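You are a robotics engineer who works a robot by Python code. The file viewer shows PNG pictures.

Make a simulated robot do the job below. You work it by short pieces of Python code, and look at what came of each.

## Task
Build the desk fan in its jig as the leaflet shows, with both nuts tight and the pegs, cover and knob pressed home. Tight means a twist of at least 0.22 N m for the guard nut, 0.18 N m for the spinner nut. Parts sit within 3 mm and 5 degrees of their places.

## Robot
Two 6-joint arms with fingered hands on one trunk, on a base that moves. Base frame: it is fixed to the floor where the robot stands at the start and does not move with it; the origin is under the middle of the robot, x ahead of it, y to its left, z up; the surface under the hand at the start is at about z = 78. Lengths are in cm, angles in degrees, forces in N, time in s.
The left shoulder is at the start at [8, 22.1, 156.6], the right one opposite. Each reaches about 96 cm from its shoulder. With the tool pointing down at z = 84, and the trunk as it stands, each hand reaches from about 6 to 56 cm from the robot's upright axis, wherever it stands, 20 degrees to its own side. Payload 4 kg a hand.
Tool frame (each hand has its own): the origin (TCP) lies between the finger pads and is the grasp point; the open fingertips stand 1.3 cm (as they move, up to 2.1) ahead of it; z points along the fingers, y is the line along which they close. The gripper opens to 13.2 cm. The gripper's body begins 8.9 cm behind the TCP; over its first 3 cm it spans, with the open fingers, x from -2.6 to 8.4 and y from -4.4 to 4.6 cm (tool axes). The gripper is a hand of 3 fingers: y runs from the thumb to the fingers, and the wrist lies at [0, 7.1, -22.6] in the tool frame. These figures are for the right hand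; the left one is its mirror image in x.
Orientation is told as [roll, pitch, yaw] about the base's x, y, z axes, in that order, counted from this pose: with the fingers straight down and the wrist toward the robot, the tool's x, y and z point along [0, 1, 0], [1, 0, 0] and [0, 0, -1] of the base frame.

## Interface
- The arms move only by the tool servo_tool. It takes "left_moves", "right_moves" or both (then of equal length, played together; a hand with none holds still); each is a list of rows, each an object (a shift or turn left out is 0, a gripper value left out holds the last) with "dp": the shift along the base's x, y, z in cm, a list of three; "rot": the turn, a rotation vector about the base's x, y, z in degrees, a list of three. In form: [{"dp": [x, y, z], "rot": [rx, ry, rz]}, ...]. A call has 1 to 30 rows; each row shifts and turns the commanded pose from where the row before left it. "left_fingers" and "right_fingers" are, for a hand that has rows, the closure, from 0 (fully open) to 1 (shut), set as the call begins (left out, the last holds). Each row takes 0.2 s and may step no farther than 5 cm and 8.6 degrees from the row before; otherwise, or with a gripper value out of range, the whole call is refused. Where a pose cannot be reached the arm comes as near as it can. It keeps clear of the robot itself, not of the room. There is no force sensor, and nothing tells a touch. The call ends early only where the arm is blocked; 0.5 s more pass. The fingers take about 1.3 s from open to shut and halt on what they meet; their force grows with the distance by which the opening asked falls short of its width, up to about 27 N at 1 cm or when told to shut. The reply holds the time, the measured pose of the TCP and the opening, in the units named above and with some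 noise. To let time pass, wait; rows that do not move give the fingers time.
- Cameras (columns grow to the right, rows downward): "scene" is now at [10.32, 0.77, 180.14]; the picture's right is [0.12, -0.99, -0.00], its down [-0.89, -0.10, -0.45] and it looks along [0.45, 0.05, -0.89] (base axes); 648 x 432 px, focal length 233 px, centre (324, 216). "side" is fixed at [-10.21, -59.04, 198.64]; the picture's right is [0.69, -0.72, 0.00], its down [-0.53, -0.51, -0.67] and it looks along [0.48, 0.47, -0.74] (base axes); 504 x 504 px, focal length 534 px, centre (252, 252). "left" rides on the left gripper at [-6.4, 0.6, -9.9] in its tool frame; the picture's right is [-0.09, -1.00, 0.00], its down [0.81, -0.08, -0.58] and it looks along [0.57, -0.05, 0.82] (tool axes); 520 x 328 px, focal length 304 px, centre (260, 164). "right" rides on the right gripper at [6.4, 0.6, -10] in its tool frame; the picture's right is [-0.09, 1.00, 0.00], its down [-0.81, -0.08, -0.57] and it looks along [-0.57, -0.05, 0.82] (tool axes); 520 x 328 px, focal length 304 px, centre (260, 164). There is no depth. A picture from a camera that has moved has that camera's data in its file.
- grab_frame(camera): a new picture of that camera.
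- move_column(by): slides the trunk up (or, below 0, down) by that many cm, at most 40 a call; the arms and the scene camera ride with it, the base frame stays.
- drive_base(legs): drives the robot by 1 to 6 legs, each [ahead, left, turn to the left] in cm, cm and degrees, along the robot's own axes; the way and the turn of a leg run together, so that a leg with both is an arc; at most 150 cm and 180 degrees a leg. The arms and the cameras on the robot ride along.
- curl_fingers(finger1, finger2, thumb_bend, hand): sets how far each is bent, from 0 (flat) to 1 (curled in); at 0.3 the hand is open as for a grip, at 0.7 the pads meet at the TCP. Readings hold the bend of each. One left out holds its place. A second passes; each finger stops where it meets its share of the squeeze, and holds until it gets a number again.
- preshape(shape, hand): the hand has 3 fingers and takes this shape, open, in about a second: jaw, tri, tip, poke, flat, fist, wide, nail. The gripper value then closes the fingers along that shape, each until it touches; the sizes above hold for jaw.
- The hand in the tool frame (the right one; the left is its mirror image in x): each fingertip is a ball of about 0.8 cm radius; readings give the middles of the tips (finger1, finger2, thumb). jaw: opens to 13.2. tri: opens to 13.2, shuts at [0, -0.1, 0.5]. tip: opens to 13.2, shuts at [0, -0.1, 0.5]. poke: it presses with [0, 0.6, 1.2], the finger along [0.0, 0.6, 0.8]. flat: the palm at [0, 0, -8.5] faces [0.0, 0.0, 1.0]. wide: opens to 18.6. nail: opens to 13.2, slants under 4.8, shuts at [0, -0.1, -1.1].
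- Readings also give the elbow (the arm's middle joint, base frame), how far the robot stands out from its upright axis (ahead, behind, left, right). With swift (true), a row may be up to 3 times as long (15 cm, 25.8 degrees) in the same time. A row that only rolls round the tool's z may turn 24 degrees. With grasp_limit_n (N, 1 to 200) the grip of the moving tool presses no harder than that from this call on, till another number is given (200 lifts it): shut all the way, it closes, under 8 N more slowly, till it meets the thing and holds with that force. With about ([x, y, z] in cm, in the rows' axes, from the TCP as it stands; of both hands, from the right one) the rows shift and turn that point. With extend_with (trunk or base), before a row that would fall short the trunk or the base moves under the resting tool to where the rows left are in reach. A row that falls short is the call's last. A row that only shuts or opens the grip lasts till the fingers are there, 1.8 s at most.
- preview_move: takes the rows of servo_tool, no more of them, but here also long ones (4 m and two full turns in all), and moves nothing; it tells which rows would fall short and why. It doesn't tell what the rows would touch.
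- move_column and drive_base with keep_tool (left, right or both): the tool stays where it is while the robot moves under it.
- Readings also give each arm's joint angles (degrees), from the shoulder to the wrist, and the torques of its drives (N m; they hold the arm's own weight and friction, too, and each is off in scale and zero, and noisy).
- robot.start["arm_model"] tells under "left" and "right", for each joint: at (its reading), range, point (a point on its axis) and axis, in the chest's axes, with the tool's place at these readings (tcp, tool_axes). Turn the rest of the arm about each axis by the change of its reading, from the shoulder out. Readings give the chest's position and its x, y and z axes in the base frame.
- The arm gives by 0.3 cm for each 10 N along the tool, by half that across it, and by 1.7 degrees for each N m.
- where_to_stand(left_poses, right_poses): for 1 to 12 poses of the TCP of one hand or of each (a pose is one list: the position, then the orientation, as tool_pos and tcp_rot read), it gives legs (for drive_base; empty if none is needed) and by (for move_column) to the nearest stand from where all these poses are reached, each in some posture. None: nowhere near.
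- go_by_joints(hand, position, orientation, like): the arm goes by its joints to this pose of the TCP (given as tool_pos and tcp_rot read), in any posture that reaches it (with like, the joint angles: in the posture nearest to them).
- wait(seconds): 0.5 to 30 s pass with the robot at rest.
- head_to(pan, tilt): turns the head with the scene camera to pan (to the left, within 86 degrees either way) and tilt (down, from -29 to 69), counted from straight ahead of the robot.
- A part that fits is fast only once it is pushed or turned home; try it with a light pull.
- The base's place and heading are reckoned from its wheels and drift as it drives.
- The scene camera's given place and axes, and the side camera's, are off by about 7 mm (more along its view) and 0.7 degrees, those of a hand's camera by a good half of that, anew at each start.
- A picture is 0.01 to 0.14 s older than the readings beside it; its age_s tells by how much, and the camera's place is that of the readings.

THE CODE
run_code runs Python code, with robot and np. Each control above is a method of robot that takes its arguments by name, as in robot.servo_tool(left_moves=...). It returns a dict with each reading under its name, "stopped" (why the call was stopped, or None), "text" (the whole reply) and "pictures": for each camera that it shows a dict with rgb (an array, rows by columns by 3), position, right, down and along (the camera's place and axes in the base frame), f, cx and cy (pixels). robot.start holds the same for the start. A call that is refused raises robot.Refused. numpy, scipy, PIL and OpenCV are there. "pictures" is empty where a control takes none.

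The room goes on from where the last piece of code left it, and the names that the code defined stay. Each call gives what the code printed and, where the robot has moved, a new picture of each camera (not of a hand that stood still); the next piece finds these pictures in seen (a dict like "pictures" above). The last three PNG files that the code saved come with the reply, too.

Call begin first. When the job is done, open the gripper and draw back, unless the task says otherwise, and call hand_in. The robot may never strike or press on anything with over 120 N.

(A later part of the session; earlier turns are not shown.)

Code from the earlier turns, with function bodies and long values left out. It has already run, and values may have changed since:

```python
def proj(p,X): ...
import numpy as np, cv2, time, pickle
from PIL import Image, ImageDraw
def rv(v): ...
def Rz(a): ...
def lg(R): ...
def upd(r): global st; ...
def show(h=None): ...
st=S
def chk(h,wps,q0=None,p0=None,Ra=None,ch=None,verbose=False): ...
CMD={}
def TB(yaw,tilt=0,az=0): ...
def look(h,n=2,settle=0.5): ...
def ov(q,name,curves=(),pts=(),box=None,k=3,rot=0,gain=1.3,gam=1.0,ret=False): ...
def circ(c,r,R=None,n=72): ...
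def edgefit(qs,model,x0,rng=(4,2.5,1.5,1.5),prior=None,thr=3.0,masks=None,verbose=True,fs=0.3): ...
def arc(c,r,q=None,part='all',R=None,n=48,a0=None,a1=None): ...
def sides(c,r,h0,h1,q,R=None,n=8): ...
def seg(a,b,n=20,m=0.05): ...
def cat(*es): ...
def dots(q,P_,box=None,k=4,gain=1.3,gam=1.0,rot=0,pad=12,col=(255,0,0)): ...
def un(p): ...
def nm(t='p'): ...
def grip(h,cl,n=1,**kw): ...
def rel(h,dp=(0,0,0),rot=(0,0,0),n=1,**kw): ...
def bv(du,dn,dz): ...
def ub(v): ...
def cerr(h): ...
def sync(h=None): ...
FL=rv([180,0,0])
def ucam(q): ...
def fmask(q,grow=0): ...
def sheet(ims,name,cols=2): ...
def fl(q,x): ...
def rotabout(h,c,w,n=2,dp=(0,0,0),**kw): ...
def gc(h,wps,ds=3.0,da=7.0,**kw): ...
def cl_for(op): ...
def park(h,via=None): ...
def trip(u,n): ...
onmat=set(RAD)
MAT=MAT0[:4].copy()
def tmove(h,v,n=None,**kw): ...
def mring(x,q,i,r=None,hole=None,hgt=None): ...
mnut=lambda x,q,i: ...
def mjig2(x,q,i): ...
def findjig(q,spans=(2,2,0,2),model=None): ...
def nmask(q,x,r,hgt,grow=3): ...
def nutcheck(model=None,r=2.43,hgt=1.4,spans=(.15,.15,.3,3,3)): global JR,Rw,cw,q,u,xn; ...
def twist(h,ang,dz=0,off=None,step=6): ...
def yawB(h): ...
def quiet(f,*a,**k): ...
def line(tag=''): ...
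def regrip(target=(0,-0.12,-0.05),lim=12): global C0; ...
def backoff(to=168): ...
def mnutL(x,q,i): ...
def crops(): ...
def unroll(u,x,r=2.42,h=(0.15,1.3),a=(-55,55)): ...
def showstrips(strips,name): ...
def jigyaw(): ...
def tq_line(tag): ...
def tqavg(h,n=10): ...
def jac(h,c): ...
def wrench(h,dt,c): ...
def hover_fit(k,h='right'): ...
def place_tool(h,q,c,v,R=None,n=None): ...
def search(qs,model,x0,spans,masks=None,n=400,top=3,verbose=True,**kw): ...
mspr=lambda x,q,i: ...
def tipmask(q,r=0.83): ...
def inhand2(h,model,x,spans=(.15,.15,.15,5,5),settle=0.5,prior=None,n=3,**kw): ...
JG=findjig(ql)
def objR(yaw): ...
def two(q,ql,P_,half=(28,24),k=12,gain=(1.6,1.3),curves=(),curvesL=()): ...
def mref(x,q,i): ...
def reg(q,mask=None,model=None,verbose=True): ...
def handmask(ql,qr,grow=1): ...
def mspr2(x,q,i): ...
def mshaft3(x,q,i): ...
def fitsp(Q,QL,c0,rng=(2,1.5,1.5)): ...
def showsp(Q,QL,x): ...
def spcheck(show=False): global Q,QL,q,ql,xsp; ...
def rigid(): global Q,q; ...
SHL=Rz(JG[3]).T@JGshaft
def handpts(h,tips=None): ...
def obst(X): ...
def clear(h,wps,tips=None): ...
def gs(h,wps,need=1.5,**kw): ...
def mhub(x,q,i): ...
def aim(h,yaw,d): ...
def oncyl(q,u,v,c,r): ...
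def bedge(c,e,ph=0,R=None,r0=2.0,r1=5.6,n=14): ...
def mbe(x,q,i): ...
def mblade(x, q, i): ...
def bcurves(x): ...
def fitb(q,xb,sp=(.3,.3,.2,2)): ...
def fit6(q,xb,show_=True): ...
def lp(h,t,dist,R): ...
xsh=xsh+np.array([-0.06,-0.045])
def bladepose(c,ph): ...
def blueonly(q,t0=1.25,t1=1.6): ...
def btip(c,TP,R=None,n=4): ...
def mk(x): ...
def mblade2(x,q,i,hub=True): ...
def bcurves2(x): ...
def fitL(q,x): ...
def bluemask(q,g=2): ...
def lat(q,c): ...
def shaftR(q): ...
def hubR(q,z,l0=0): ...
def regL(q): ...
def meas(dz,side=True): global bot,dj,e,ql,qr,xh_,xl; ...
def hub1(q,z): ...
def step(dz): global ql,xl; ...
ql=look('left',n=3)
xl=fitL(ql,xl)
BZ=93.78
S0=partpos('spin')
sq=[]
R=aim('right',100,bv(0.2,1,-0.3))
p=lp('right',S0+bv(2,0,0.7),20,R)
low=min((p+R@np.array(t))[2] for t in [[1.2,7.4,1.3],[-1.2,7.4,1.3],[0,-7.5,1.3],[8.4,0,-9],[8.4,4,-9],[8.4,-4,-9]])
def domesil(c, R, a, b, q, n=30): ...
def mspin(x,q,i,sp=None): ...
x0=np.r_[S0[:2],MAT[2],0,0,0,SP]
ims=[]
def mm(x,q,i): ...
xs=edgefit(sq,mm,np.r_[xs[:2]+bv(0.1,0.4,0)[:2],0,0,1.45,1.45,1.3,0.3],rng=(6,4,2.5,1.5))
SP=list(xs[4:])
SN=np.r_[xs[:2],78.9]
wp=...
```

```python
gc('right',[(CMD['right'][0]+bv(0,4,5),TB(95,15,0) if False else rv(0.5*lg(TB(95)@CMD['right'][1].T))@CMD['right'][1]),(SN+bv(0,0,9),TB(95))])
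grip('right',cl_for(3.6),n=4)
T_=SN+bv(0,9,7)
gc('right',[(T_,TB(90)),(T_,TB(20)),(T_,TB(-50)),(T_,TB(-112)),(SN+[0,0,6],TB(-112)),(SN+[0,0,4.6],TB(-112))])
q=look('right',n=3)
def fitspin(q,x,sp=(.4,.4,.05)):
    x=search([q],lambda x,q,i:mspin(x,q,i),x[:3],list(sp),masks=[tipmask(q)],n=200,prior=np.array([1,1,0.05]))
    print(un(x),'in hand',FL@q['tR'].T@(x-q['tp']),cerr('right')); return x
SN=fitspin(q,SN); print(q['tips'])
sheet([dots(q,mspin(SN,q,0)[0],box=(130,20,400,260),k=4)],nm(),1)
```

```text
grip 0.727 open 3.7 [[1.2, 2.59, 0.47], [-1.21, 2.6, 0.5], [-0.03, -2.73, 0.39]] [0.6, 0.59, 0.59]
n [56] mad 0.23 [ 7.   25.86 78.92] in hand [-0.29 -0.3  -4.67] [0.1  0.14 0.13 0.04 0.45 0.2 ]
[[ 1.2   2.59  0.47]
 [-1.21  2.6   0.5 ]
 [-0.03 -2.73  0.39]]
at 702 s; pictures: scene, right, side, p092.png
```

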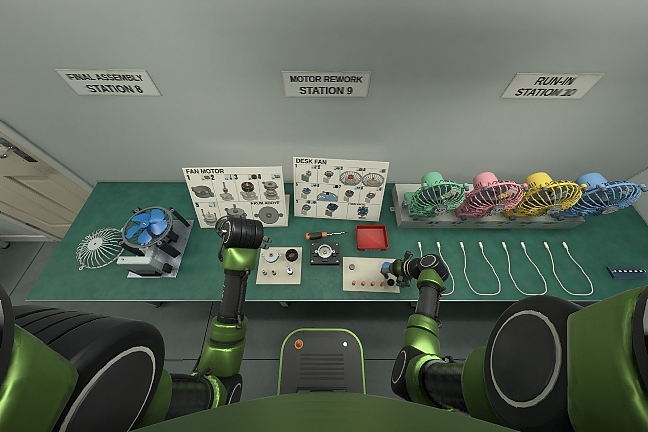

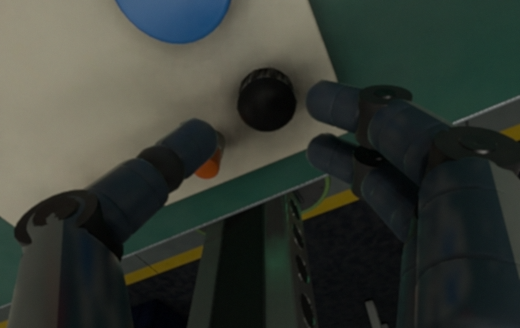

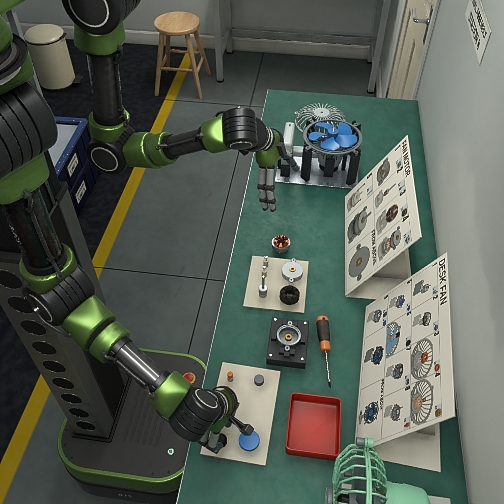

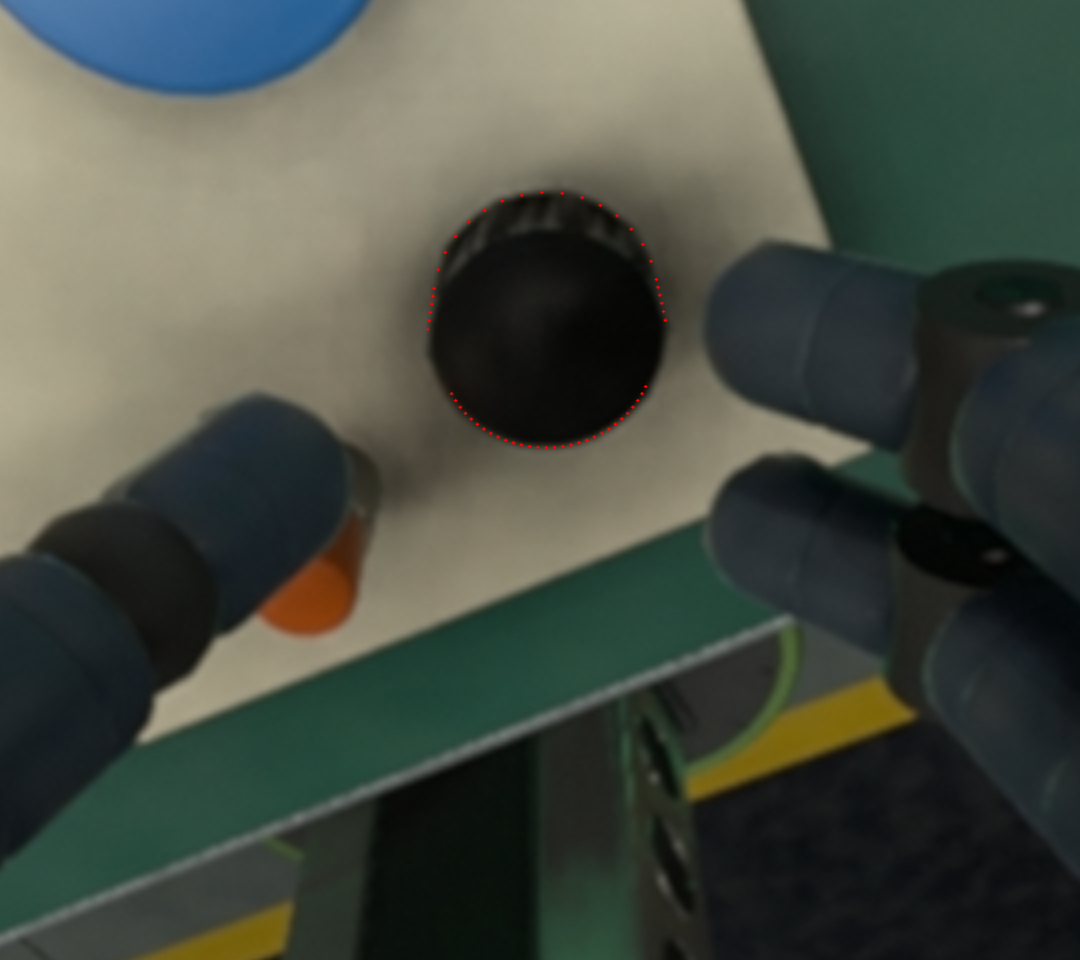

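```python
RS=TB(-122)
place_tool('right',q,SN,[0,-0.13,-2.9],RS,n=3)
q=look('right',n=3); SN=fitspin(q,SN)
place_tool('right',q,SN,[0,-0.13,-1.55],RS,n=3)
q=look('right',n=3); SN=fitspin(q,SN)
sheet([dots(q,mspin(SN,q,0)[0],box=(130,20,400,260),k=4)],nm(),1)
```

```text
n [55] mad 0.2 [ 6.98 25.83 78.99] in hand [ 0.11 -0.   -2.88] [ 0.1  -0.02  0.1  -0.04  0.11  0.07]
n [54] mad 0.14 [ 7.   25.88 79.03] in hand [-0.09 -0.2  -1.47] [ 0.09  0.14  0.06 -0.03 -0.18 -0.  ]
at 705 s; pictures: scene, right, side, p093.png
```

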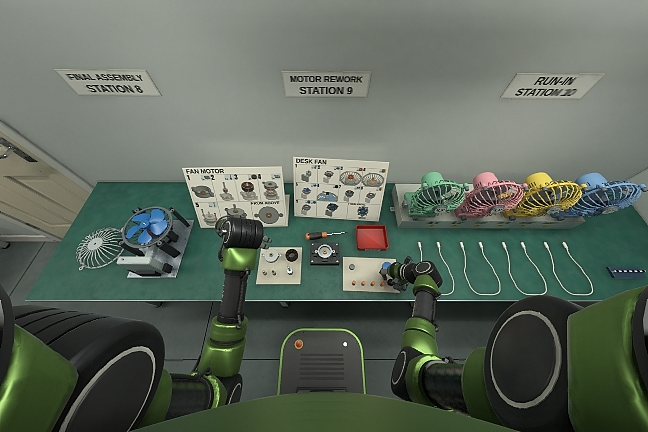

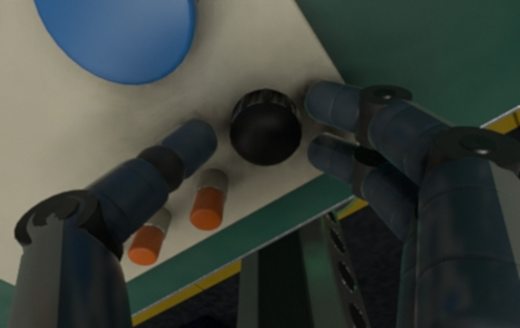

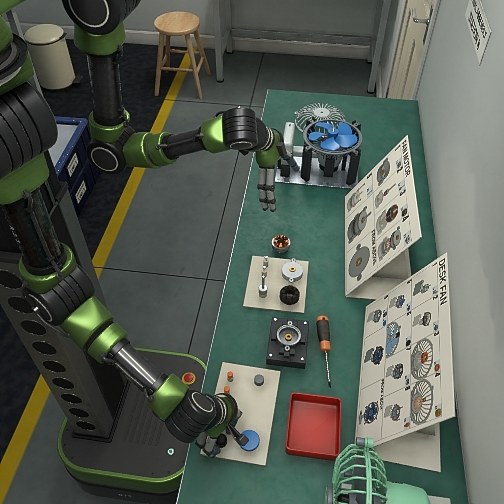

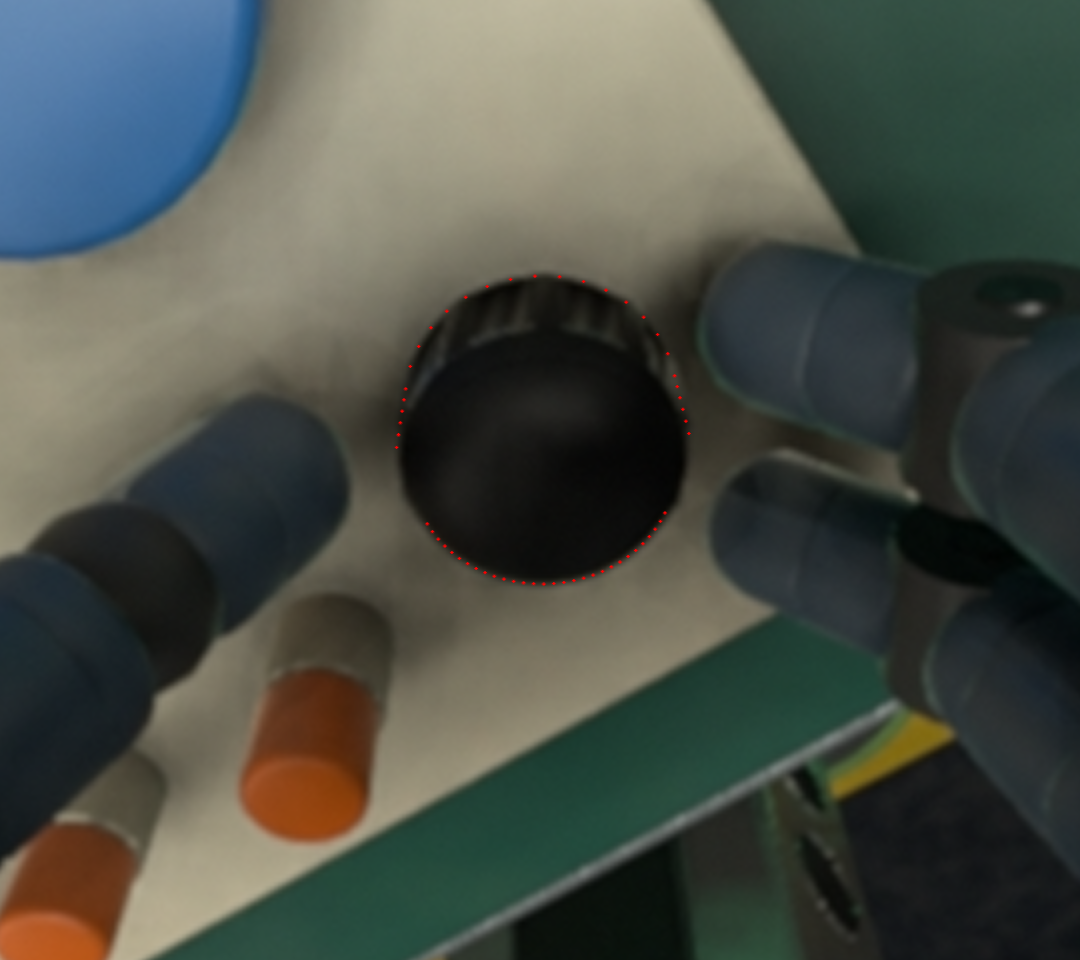

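```python
grip('right',1.0,n=5,grasp_limit_n=12)
rel('right',[0,0,0.8],n=2); rel('right',[0,0,2.5],n=3)
q=look('right',n=4); u=ucam(q)
xn2=search([u],mspin,[0,-0.13,-1.5,0,0],[.15,.15,.15,4,4],masks=[tipmask(q,0.9)],n=300); print(xn2,q['tips'])
sheet([dots(u,mspin(xn2,u,0)[0],box=(130,20,400,260),k=4)],nm(),1)
```

```text
grip 1.0 open 2.34 [[1.2, 1.89, 0.5], [-1.16, 1.89, 0.48], [-0.03, -1.88, 0.32]] [0.64, 0.64, 0.63]
n [41] mad 0.12 [-0.06 -0.2  -1.42 -0.81 -1.6 ] [[ 1.17  1.85  0.48]
 [-1.2   1.84  0.47]
 [-0.03 -1.88  0.32]]
at 709 s; pictures: scene, right, side, p094.png
```

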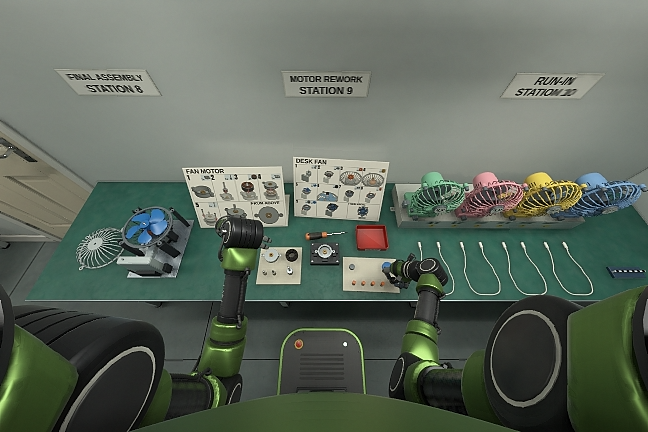

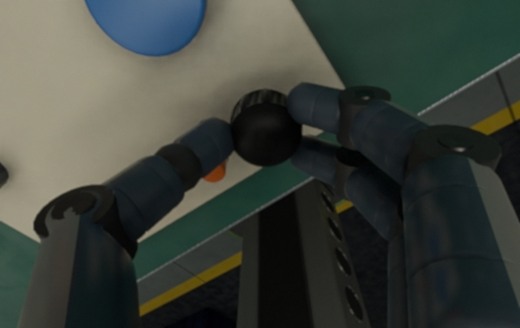

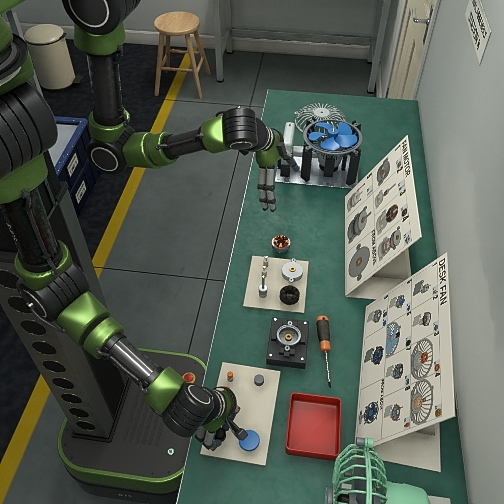

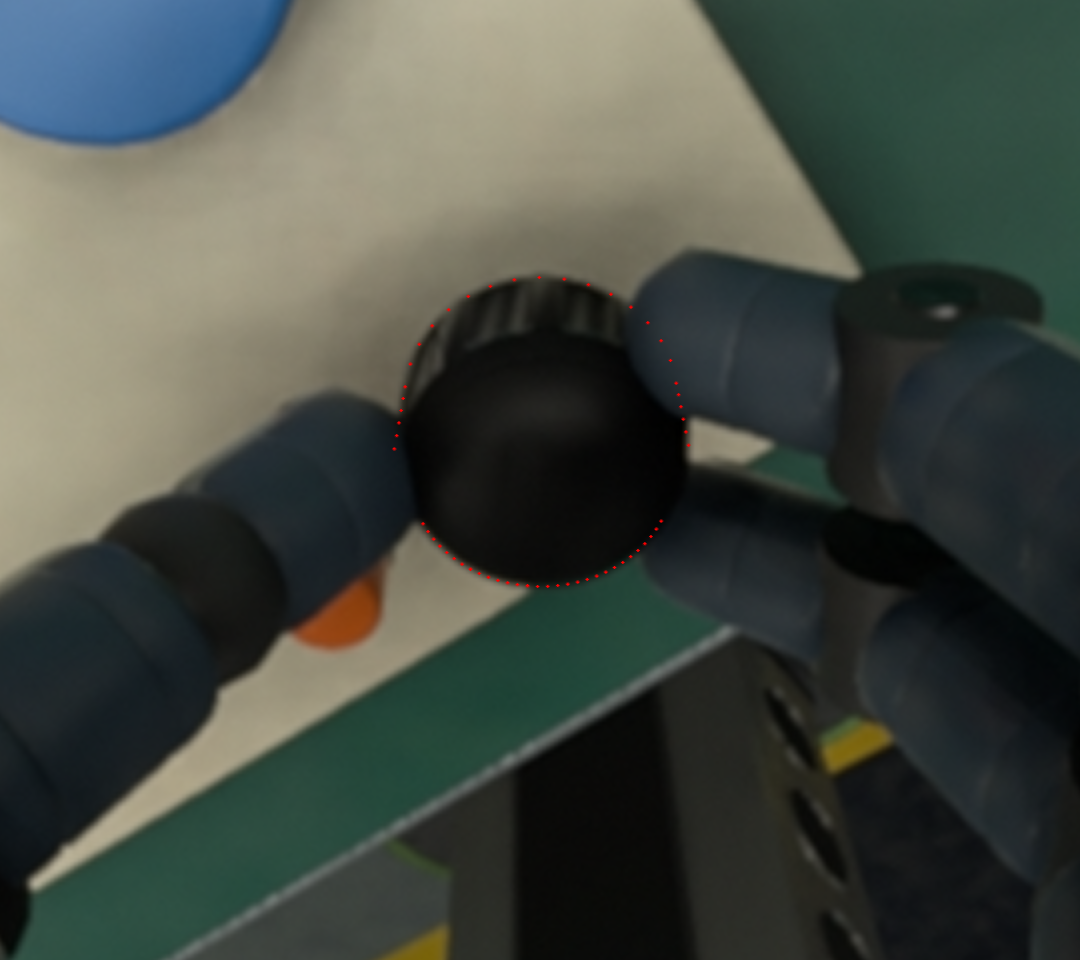

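```python
onmat.discard('spin')
gc('right',[(SN+[0,0,6.5],TB(-112)),(T_,TB(-112)),(T_,TB(-50)),(T_,TB(20)),(T_,TB(95)),(T_+bv(0,-3,10),TB(100))],da=6)
park('right')
trip(108,-11)
RL=TB(-140,20,-45)
gc('left',[(lp('left',JG[:3]+[0,0,2.5],33,RL),RL)])
ql=look('left',n=3); JG=findjig(ql,model=mref); JG[2]=88.75
xsh=JG[:2]+(Rz(JG[3])@SHL)[:2]; print(un(np.r_[xsh,0]))
xl=search([blueonly(ql)],lambda x,q,i:mblade2([x[0],x[1],x[2],0,0,x[3]],q,i),np.r_[xsh,BZ,-2],[.3,.3,.2,5],masks=[fmask(ql)]); print(un(xl[:3]),xl[3]); xl=np.r_[xl[:3],0,0,xl[3]]
ov(ql,nm(),bcurves2(xl)+[circ(JG[:3]+[0,0,3.6],8.77)],k=2.5); show()
```

```text
base u,n [108.78 -10.88] -53.6
Traceback (most recent call last):
  File "code139", line 7, in <module>
    ql=look('left',n=3); JG=findjig(ql,model=mref); JG[2]=88.75
                            ~~~~~~~^^^^^^^^^^^^^^^
IndexError: index 4 is out of bounds for axis 0 with size 4
at 728 s; pictures: scene, right, left, side
```

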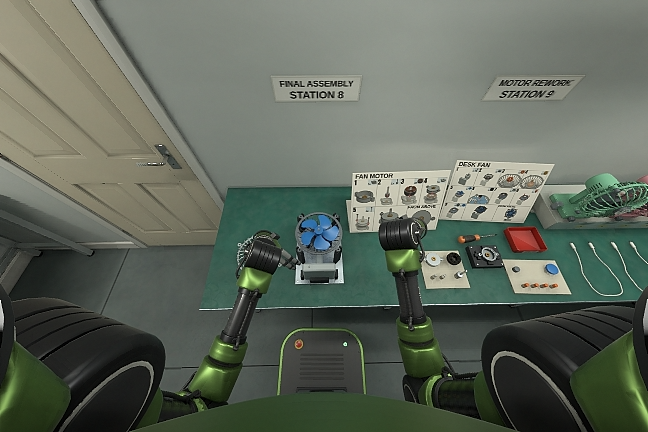

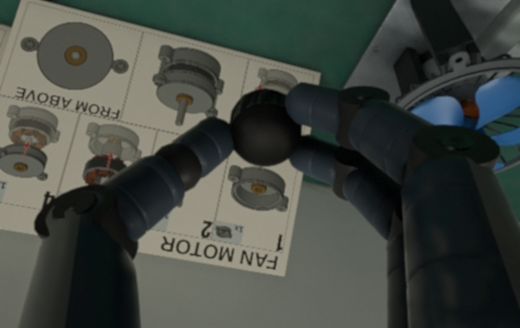

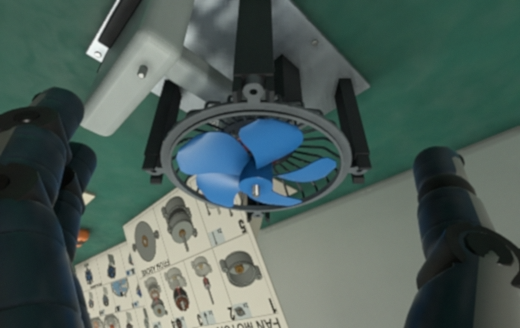

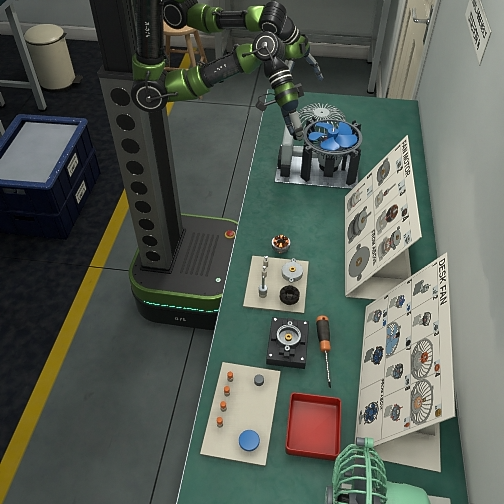

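```python
def mref4(x,q,i): return mref([x[0],x[1],x[2],0,0,x[3]],q,i)
JG=findjig(ql,model=mref4); JG[2]=88.75
xsh=JG[:2]+(Rz(JG[3])@SHL)[:2]; print(un(np.r_[xsh,0]))
def fitblade(q,ph,m=None,sp=5):
    x=search([blueonly(q)],lambda x,q,i:mblade2([x[0],x[1],x[2],0,0,x[3]],q,i,False),np.r_[xsh,BZ,ph],[.2,.2,.15,sp],masks=[fmask(q) if m is None else m],n=300); print('blade',un(x[:3]),x[3]); return np.r_[x[:3],0,0,x[3]]
xl=fitblade(ql,-2)
ov(ql,nm(),bcurves2(xl)+[circ(JG[:3]+[0,0,3.6],8.77)],box=(130,60,390,240),k=5); show()
for y0,y1 in [(165,60),(165,0),(165,-110)]:
    wp=[(np.r_[xsh,106],TB(110))]+[(np.r_[xsh,96.6],TB(y)) for y in np.linspace(y0,y1,8)]
    print(y0,y1,chk('right',wp))
```

```text
n [292] mad 0.19 jig [110.63  43.63  88.61] 1.01
[110.6   43.69   0.  ]
n [197] mad 0.28 blade [110.71  43.53  93.94] -1.9414964171978613
left pos [117.73, 47.59, 102.98] rot [19.9, 1.7, 166.8] open 13.18 q [-16.8, -21.0, 0.0, 123.6, -27.2, -65.7, -112.6] tq [1.24, 3.12, 0.7, 8.72, -0.44, 0.6, 0.22]
right pos [87.88, 23.24, 110.04] rot [-16.5, 6.9, 57.5] open 2.26 q [-9.6, -14.2, 0.0, 130.0, -42.0, -87.6, -105.6] tq [-0.21, 4.21, -0.1, 8.03, -0.38, 0.36, 0.16]
t 728.3 base [81.23, 73.17, -53.6] chest [81.39, 72.97, 156.62]
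165 60 (np.float64(0.0), np.float64(0.7), array([ -31.,   37.,    0.,   42.,  -20., -114.,  -32.]))
165 0 (np.float64(0.37), np.float64(0.0), array([ -24.,   38.,    0.,   40.,   17., -115.,   26.]))
165 -110 (np.float64(0.37), np.float64(0.0), array([-21.,  15.,   0.,  78.,  32., -67., 125.]))
at 728 s; pictures: p095.png
```

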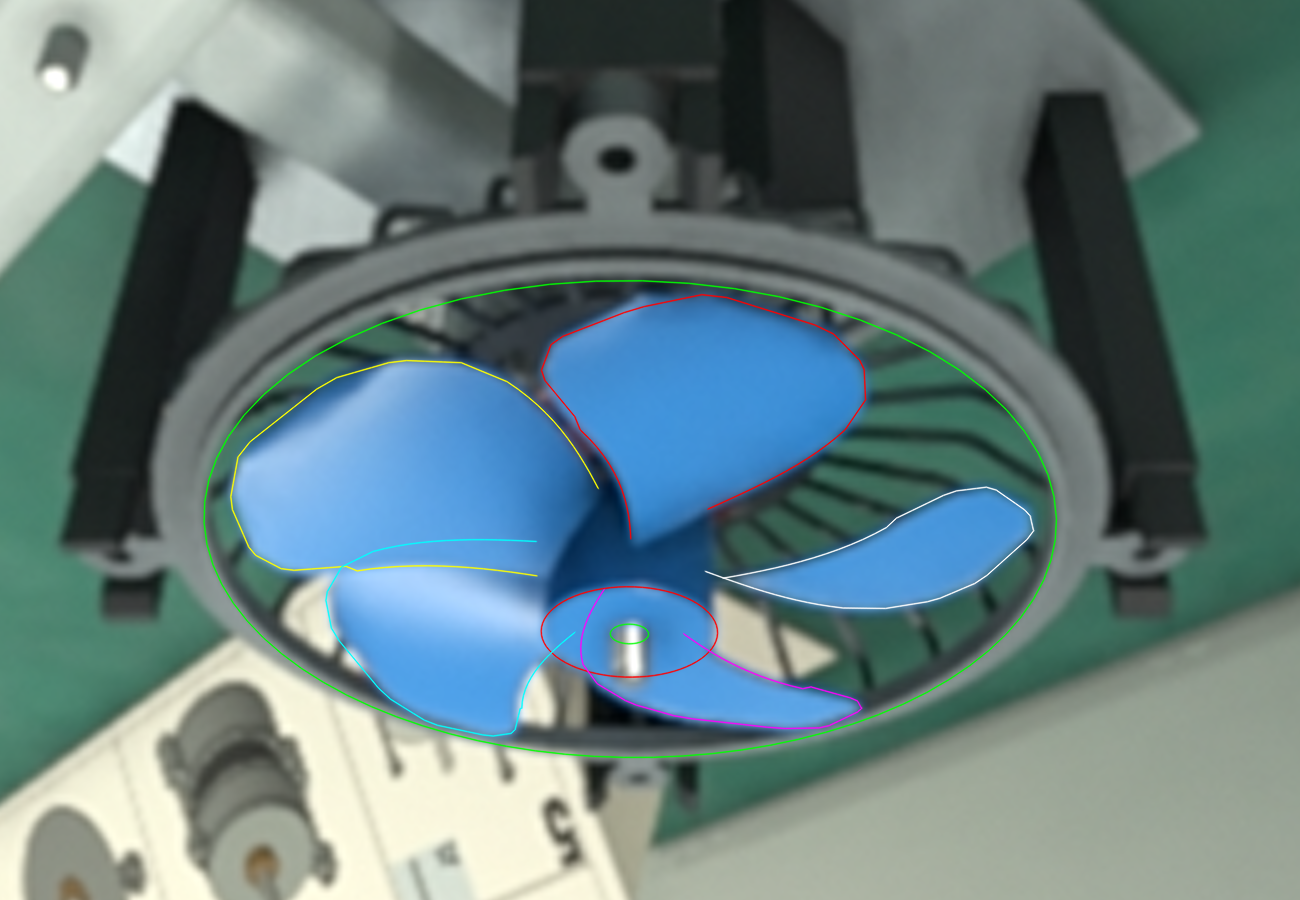

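```python
a=np.asarray(Image.open('l3.png').convert('RGB'))
K=30;N=720
src=np.float32([(857,578),(1053,565),(1051,745),(864,758)]); d_=7.74*K
dst=np.float32([(N/2-d_,N/2-d_),(N/2+d_,N/2-d_),(N/2+d_,N/2+d_),(N/2-d_,N/2+d_)])
w=cv2.warpPerspective(a,cv2.getPerspectiveTransform(src,dst),(N,N),flags=cv2.INTER_CUBIC)
bl=cv2.GaussianBlur(w[...,2].astype(float)-w[...,0],(0,0),3)
# picture: up = jig's +n (world azimuth JG[3]-180), right = that minus 90
def polys(ph):
    out=[]
    for c_ in bcurves2([0,0,0,0,0,ph])[2:]:
        P_=c_@Rz(90-(JG[3]-180)).T; out.append(np.c_[N/2+K*P_[:,0],N/2-K*P_[:,1]])
    return out
best=[]
yy,xx=np.mgrid[:N,:N]; ring=(np.hypot(xx-N/2,yy-N/2)>3.6*K)&(np.hypot(xx-N/2,yy-N/2)<8.6*K)
for ph in np.arange(-36,36,1.):
    m=np.zeros((N,N),np.uint8); cv2.fillPoly(m,[np.int32(p_) for p_ in polys(ph)],1)
    best.append((np.corrcoef(m[ring],bl[ring])[0,1],ph))
print(max(best)); PHL=max(best)[1]
w2=w.copy(); cv2.polylines(w2,[np.int32(p_) for p_ in polys(PHL)],False,(255,0,0),1); Image.fromarray(w2).save(nm())
```

```text
(np.float64(0.8703526722204276), np.float64(17.0))
at 728 s; pictures: p096.png
```

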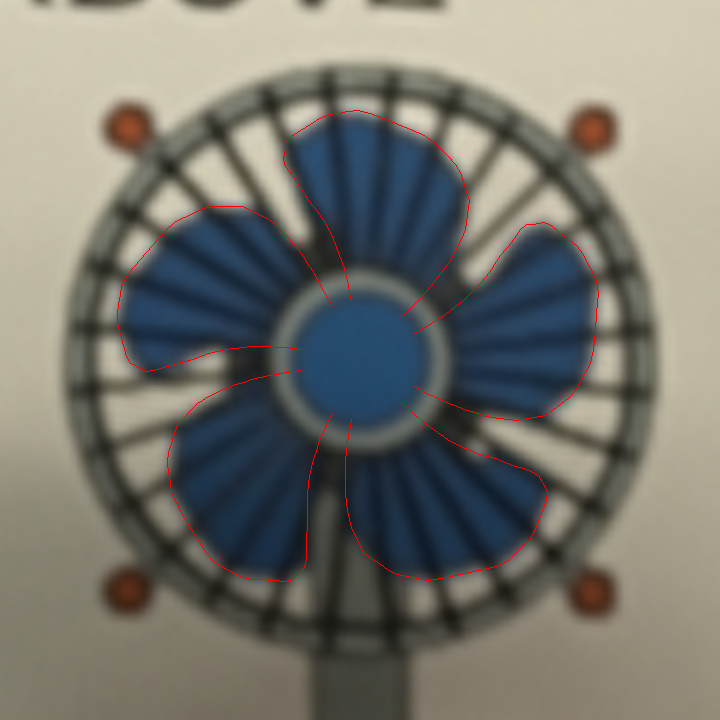

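```python
upd(robot.move_column(by=1.8)); upd(robot.wait(seconds=0.5)); sync(); print(st['chest position'])
grip('left',cl_for(4.2),n=4)
RB=TB(-160+4-2)
gc('left',[(np.r_[xsh,104],RB),(np.r_[xsh,BZ+3.2],RB)])
ql=look('left',n=3); xl=fitL(ql,xl)
place_tool('left',ql,xl[:3],[0,-0.08,-1.2],RB,n=2)
ql=look('left',n=3); xl=fitL(ql,xl)
place_tool('left',ql,xl[:3],[0,-0.08,-0.36],RB,n=2)
ql=look('left',n=3); xl=fitL(ql,xl); print(cerr('left'))
ov(ql,nm(),bcurves2(xl),k=2)
```

```text
[81.45, 73.04, 158.27]
grip 0.682 open 4.21 [[-1.19, 2.9, 0.47], [1.12, 2.92, 0.47], [-0.07, -3.06, 0.46]] [0.57, 0.57, 0.57]
n [182] mad 0.21 L [110.54  43.67  93.79] [-0.05  0.1  -2.28] in hand [-0.29  0.33 -3.41] [ 0.06 -0.03]
n [181] mad 0.25 L [110.56  43.68  93.79] [-0.08  0.05 -2.37] in hand [ 0.16 -0.15 -1.1 ] [ 0.   -0.08]
n [180] mad 0.27 L [110.6   43.64  93.77] [-0.17  0.11 -2.38] in hand [-0.03 -0.19 -0.42] [-0.53  0.1 ]
[-0.16 -0.1   0.15 -0.01  0.06 -0.1 ]
at 738 s; pictures: scene, right, left, side, p097.png
```

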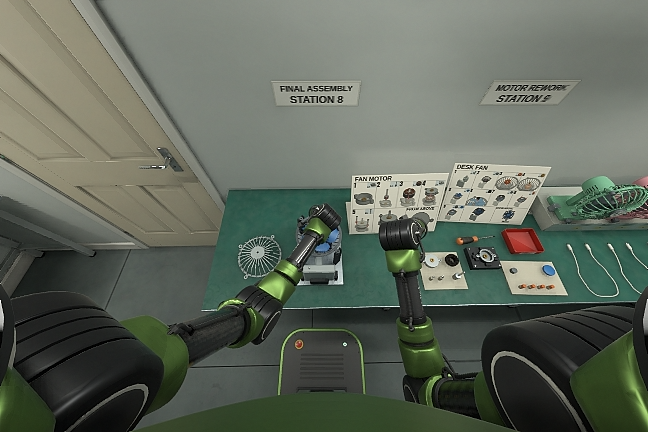

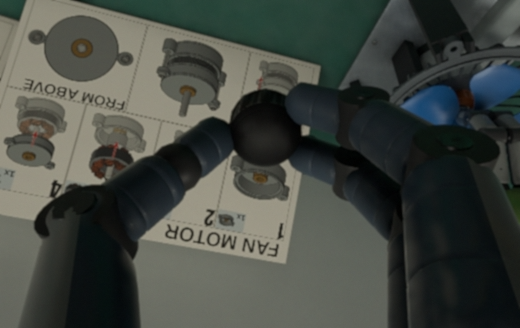

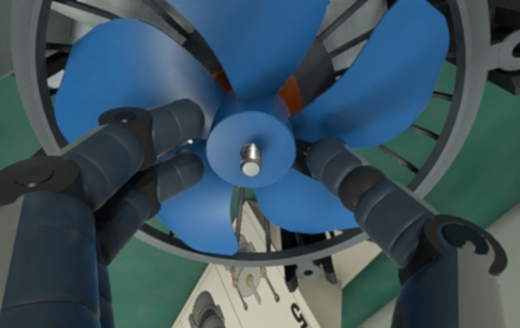

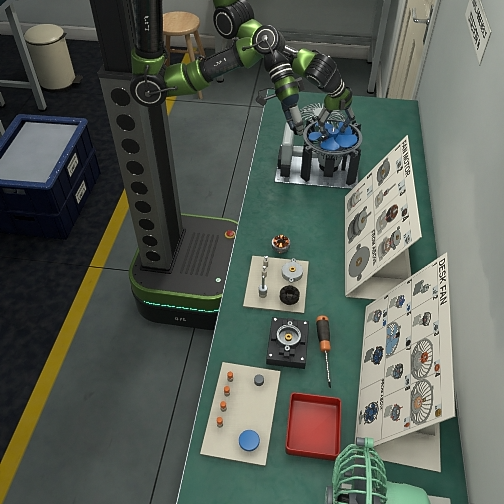

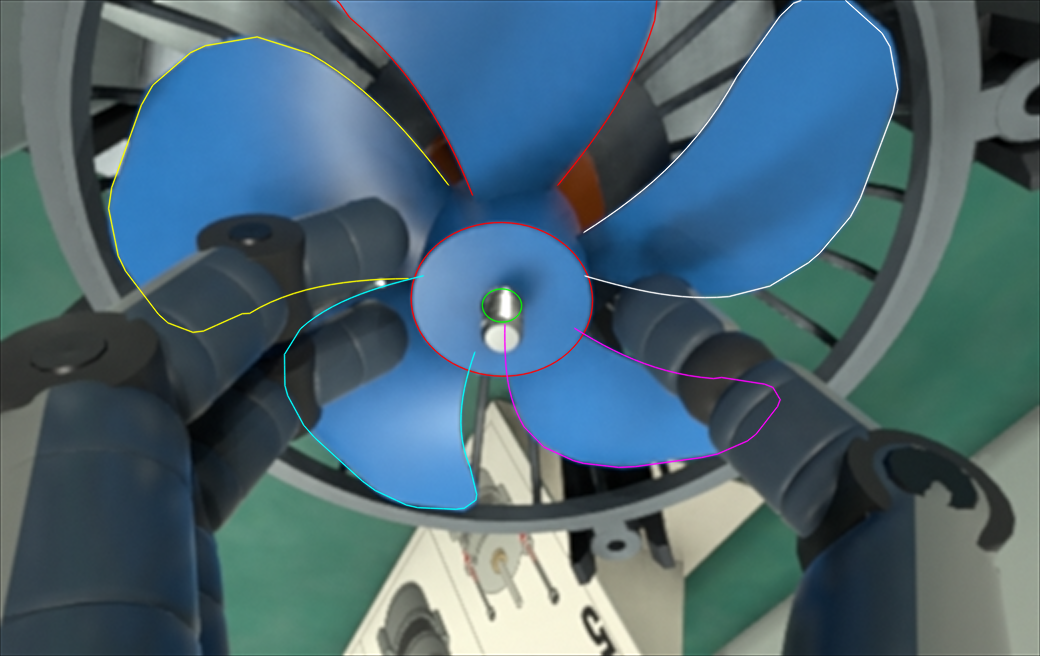

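```python
grip('left',1.0,n=6,grasp_limit_n=6)
ql=look('left',n=2); xl=fitL(ql,xl); print(cerr('left'))
cc=CMD['left'][0]+(xl[:3]-ql['tp'])
rotabout('left',cc,[0,0,8],n=3)
ql=look('left',n=2)
xl=search([blueonly(ql)],mblade2,xl+[0,0,0,0,0,4],[.1,.1,.1,.5,.5,6],masks=[tipmask(ql)],n=300); print(xl,cerr('left'))
```

```text
grip 1.0 open 2.96 [[-1.16, 2.33, 0.41], [1.21, 2.32, 0.44], [0.05, -2.23, 0.41]] [0.61, 0.62, 0.61]
n [164] mad 0.27 L [110.65  43.69  93.79] [-0.34  0.14 -1.51] in hand [-0.05 -0.13 -0.41] [-0.7   0.03]
[-0.15 -0.11  0.16 -0.01  0.06 -0.1 ]
n [167] mad 0.24 [115.03  30.22  93.81  -0.07  -0.39   6.44] [-0.2  -0.08  0.16 -0.18  0.16 -0.4 ]
at 742 s; pictures: scene, left, side
```

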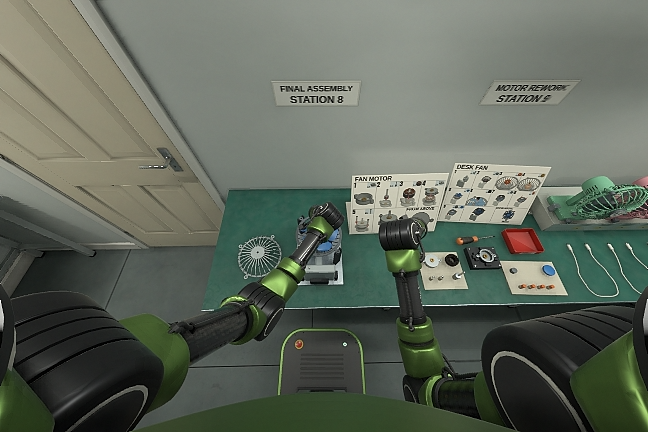

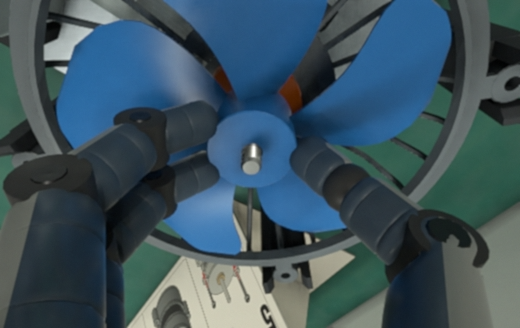

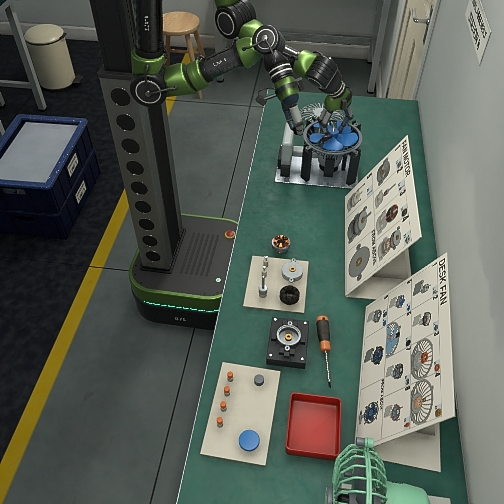

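```python
rotabout('left',cc,[0,0,11.5],n=4)
upd(robot.wait(seconds=0.5))
grip('left',cl_for(4.6),n=6)
rel('left',[0,0,3.0],n=4)
ql=look('left',n=3); xl=fitL(ql,xl+[0,0,0,0,0,11])
rel('left',[0,0,5.0],n=2); grip('left',0.0,n=4)
for yaw,d,dist in [(-128,bv(-1,0.6,-0.12),24),(-140,bv(-1,0.45,-0.15),24),(-150,bv(-1,0.3,-0.2),24)]:
    R=aim('left',yaw,d); p=lp('left',np.r_[xsh,95.3],dist,R)
    print(un(p),chk('left',[(CMD['left'][0]+bv(10,-5,0),CMD['left'][1]),(p,R)]),clear('left',[(CMD['left'][0]+bv(10,-5,0),CMD['left'][1]),(p,R)]))
```

```text
grip 0.652 open 4.59 [[-1.26, 3.14, 0.46], [1.23, 2.99, 0.51], [0.04, -3.19, 0.44]] [0.56, 0.56, 0.56]
n [188] mad 0.21 L [110.68  43.72  93.74] [ 0.08  0.09 18.66] in hand [ 0.03 -0.14 -3.35] [-0.44  0.23]
grip 0.0 open 13.14 [[-1.26, 7.43, 0.5], [1.27, 7.42, 0.56], [0.02, -7.53, 0.36]] [0.3, 0.3, 0.31]
[121.01  37.37  96.16] (np.float64(0.0), np.float64(18.8), array([   6.,  -13.,    0.,   94.,   34.,  -36., -153.])) 1.3
[121.65  38.67  96.56] (np.float64(0.0), np.float64(7.7), array([   8.,   -9.,    0.,   92.,   39.,  -41., -164.])) 2.0
[122.14  40.19  97.21] (np.float64(0.0), np.float64(0.6), array([   8.,   -4.,    0.,   89.,   40.,  -47., -171.])) 2.6
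at 751 s; pictures: scene, left, side
```

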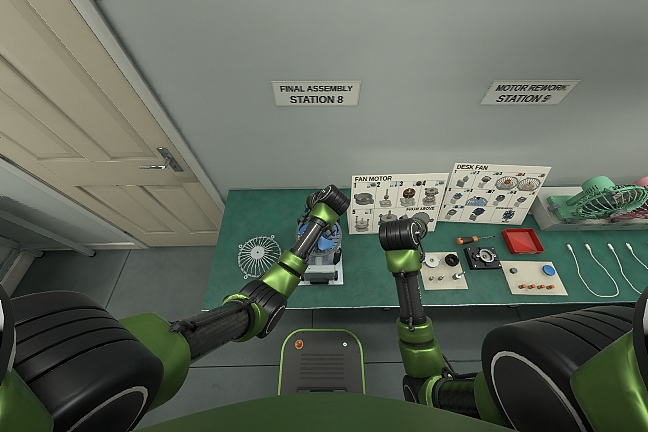

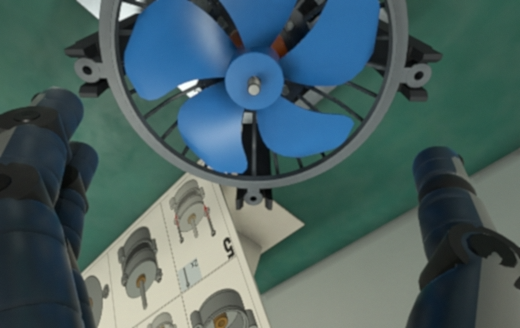

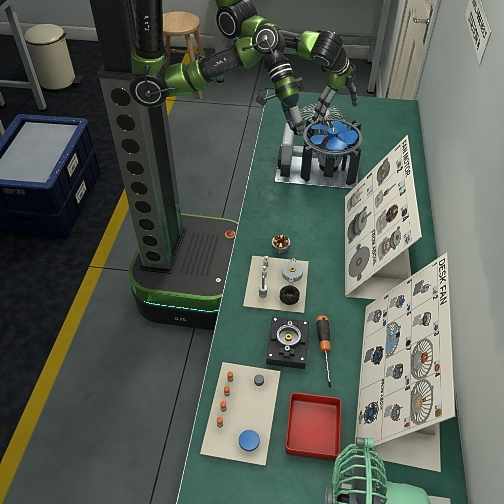

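```python
R=aim('left',-135,bv(-1,0.5,-0.14)); p=lp('left',np.r_[xsh,95.3],27,R); LSIDE=(p,R)
gs('left',[(CMD['left'][0]+bv(12,-6,0),CMD['left'][1]),(p,R)],need=1.5)
ql=look('left',n=4)
def shaftL(q):
    l,d=lat(q,xsh)
    def m(x,q,i):
        c=np.r_[xsh,x[1]]+l*x[0]
        return cat(arc(c,1.8,n=40),sides(c,1.8,-0.9,-0.1,q,n=6),sides(c,0.35,0.3,1.0,q,n=6))
    x=search([q],m,[0,BZ],[.2,.2],rng=(2.5,2,1.5),n=100); print('hub in left view',x); return x,l
xsL,lL=shaftL(ql)
RN=TB(158); pN=np.r_[xsh,96.6]-RN@FL@xn2[:3]
print(chk('right',[(pN+[0,0,9],TB(130)),(pN,RN)]+[(pN-[0,0,2],TB(y)) for y in (120,60,0,-60,-110)]))
gc('right',[(pN+[0,0,9],TB(130)),(pN+[0,0,3],RN),(pN,RN)])
qr=look('right',n=3); ql=look('left',n=4)
c=proj(ql,np.r_[xsh,95.8])
sheet([ov(qr,'',[circ(np.r_[xsh,BZ],1.8),circ(np.r_[xsh,95.05],0.35)],k=1.5,ret=True,gain=1.6),ov(ql,'',[],box=(c[0]-70,c[1]-44,c[0]+70,c[1]+44),k=5.57,gain=1.4,rot=2,ret=True)],nm(),2)
```

```text
n [63] mad 0.27 hub in left view [ 0.   93.87]
(np.float64(0.0), np.float64(5.9), array([-21.,  15.,   0.,  73.,  33., -64., 123.]))
at 760 s; pictures: scene, right, left, side, p098.png
```

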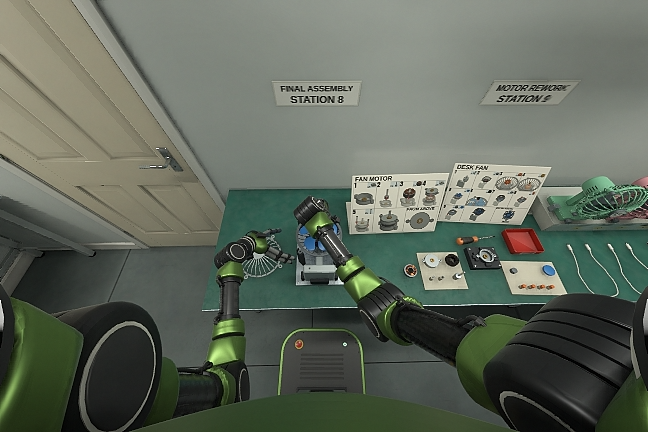

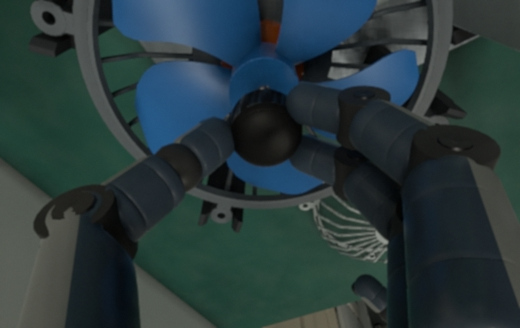

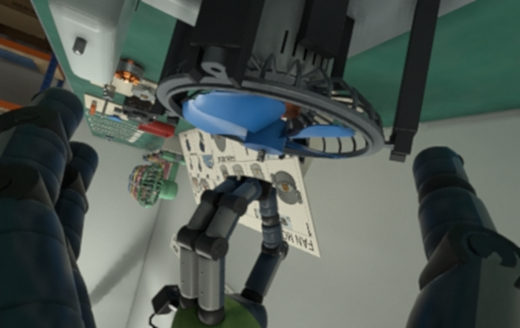

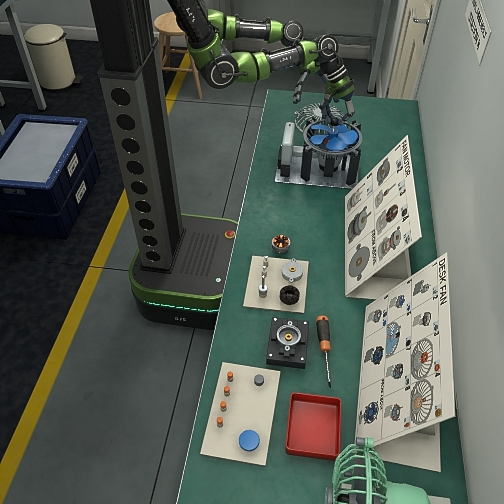

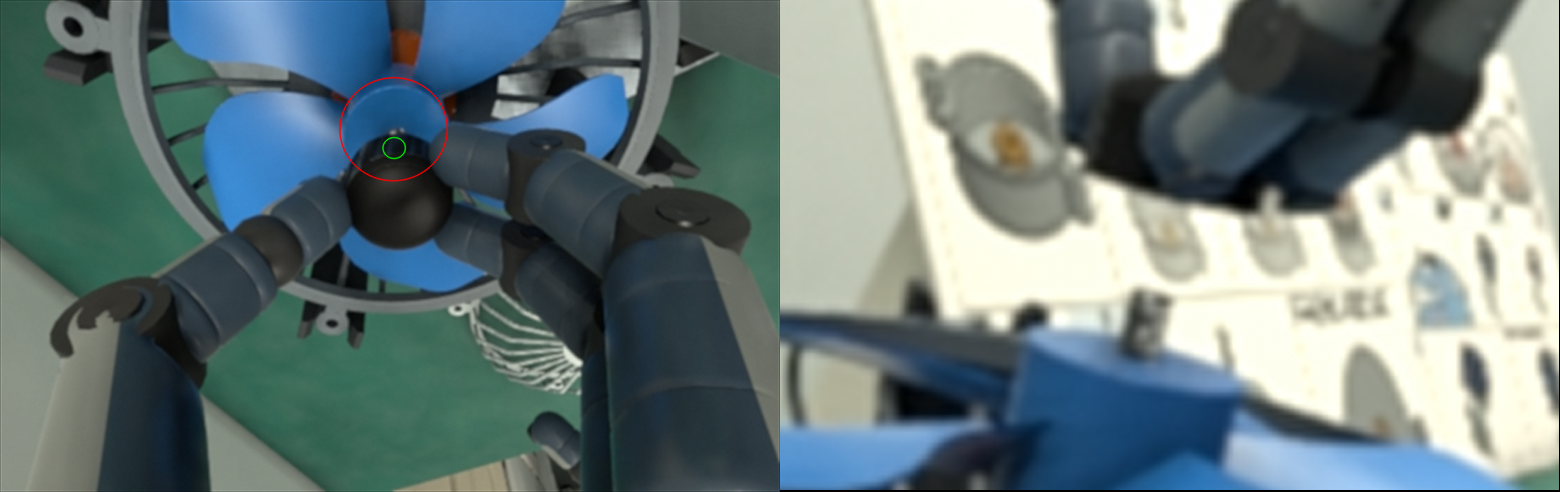

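```python
def nutmask(q,x):
    m=np.ones(np.asarray(q['rgb']).shape[:2],np.uint8); u=ucam(q)
    P_=np.vstack([circ(x[:3],1.55),circ(x[:3]+np.array([0,0,1.6]),1.55)]); h=cv2.convexHull(np.int32(np.round(proj(u,P_))))
    cv2.fillConvexPoly(m,h,0); return m
def spinR(q,fitnut=True):
    global xn2,xr_
    u=ucam(q)
    if fitnut: xn2=search([u],mspin,xn2,[.05,.05,.05,1,1],masks=[tipmask(q,0.9)],n=50,prior=np.array([.2,.2,.05,1.5,1.5]),verbose=False)
    m=tipmask(q,1.0)*nutmask(q,xn2)
    xr_=search([blueonly(q)],lambda x,q,i:mblade2([x[0],x[1],x[2],0,0,x[3]],q,i),xr_,[.2,.2,.2,3],masks=[m],n=200)
    cw=q['tp']+q['tR']@FL@xn2[:3]; e=cw-xr_[:3]
    print('nut in hand',xn2,'blade',un(xr_[:3]),xr_[3].round(1),'nut-hub',ub(e),'along left lat %.2f'%(e@lL),'cerr',cerr('right')); return e
def spinL(q,z,side=-1):
    def m(x,q,i):
        c=np.r_[xsh,x[1]]+lL*x[0]
        return cat(seg(c+side*lL*1.45+[0,0,0.1],c+side*lL*1.45+[0,0,0.9],n=8),seg(c+side*lL*1.35,c+side*lL*0.6,n=6))
    x=search([q],m,[0,z],[.25,.25],rng=(2,1.5),n=200); print('left: nut-hub lateral %.2f height %.2f'%(x[0]-xsL[0],x[1]-xsL[1])); return x
xr_=np.r_[xsh,BZ,18.7]; e=spinR(qr)
print(proj(ql,np.r_[xsh,96.6]+lL)-proj(ql,np.r_[xsh,96.6]))
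x=spinL(ql,96.6,side=-1)
cN=np.r_[xsh,x[1]]+lL*x[0]; c=proj(ql,np.r_[xsh,95.8])
sheet([ov(qr,'',bcurves2(np.r_[xr_[:3],0,0,xr_[3]]),k=1.5,ret=True,gain=1.6),ov(ql,'',[circ(cN,1.45),circ(cN+[0,0,1.5],1.45),circ(np.r_[xsh,xsL[1]]+lL*xsL[0],1.8)],box=(c[0]-50,c[1]-31,c[0]+50,c[1]+32),k=7.8,gain=1.4,gam=0.7,rot=2,ret=True)],nm(),2)
```

```text
n [109] mad 0.25 nut in hand [-0.06 -0.21 -1.44 -1.06 -2.46] blade [110.77  43.66  94.1 ] 18.9 nut-hub [0.09 0.07 2.7 ] along left lat 0.10 cerr [0.33 0.   0.17 0.2  0.3  0.2 ]
[11.05  2.64]
n [12] mad 0.1 left: nut-hub lateral 0.11 height 2.67
at 760 s; pictures: p099.png
```

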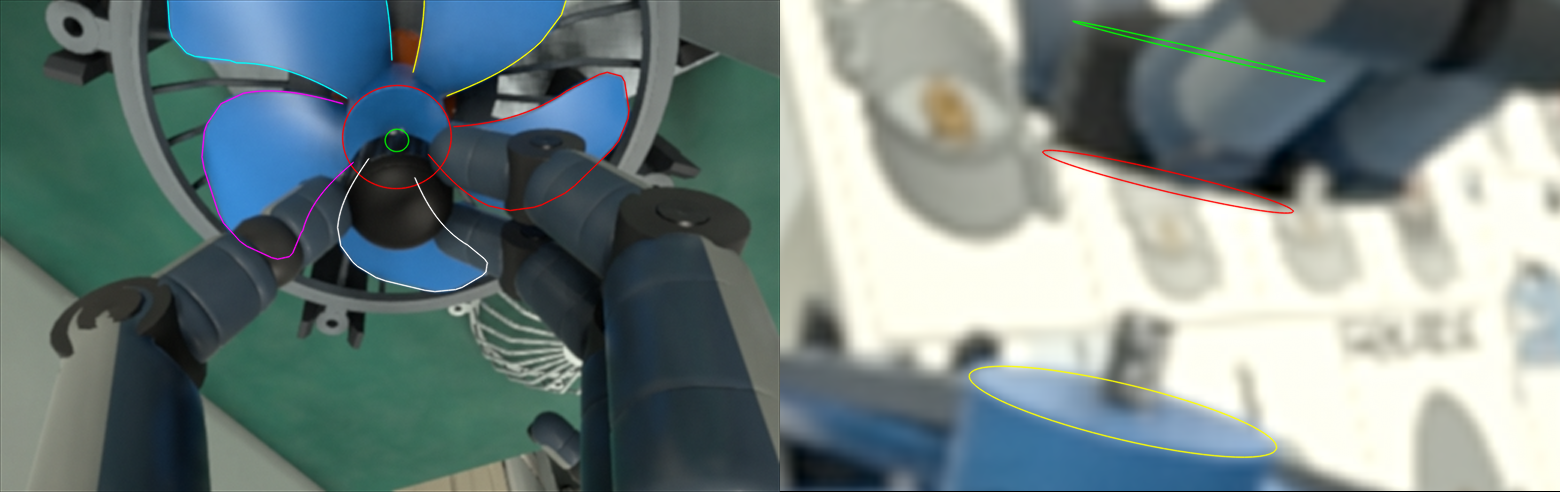

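```python
rel('right',bv(-0.07,-0.05,-1.15),n=3)
qr=look('right',n=3); e=spinR(qr)
ql=look('left',n=3); x=spinL(ql,xsL[1]+e[2],side=1); x=spinL(ql,xsL[1]+e[2],side=-1)
def pair():
    c=proj(ql,np.r_[xsh,95.0])
    sheet([ov(qr,'',bcurves2(np.r_[xr_[:3],0,0,xr_[3]]),k=1.5,ret=True,gain=1.6),ov(ql,'',[],box=(c[0]-50,c[1]-31,c[0]+50,c[1]+32),k=7.8,gain=1.4,gam=0.7,rot=2,ret=True)],nm(),2)
pair()
```

```text
n [106] mad 0.25 nut in hand [-0.04 -0.21 -1.43 -1.12 -3.09] blade [110.73  43.63  93.95] 18.8 nut-hub [-0.18 -0.06  1.49] along left lat -0.13 cerr [ 0.11 -0.05  0.02  0.2   0.3   0.2 ]
n [12] mad 0.28 left: nut-hub lateral 0.30 height 1.49
n [12] mad 0.14 left: nut-hub lateral -0.09 height 1.41
at 762 s; pictures: scene, right, side, p100.png
```

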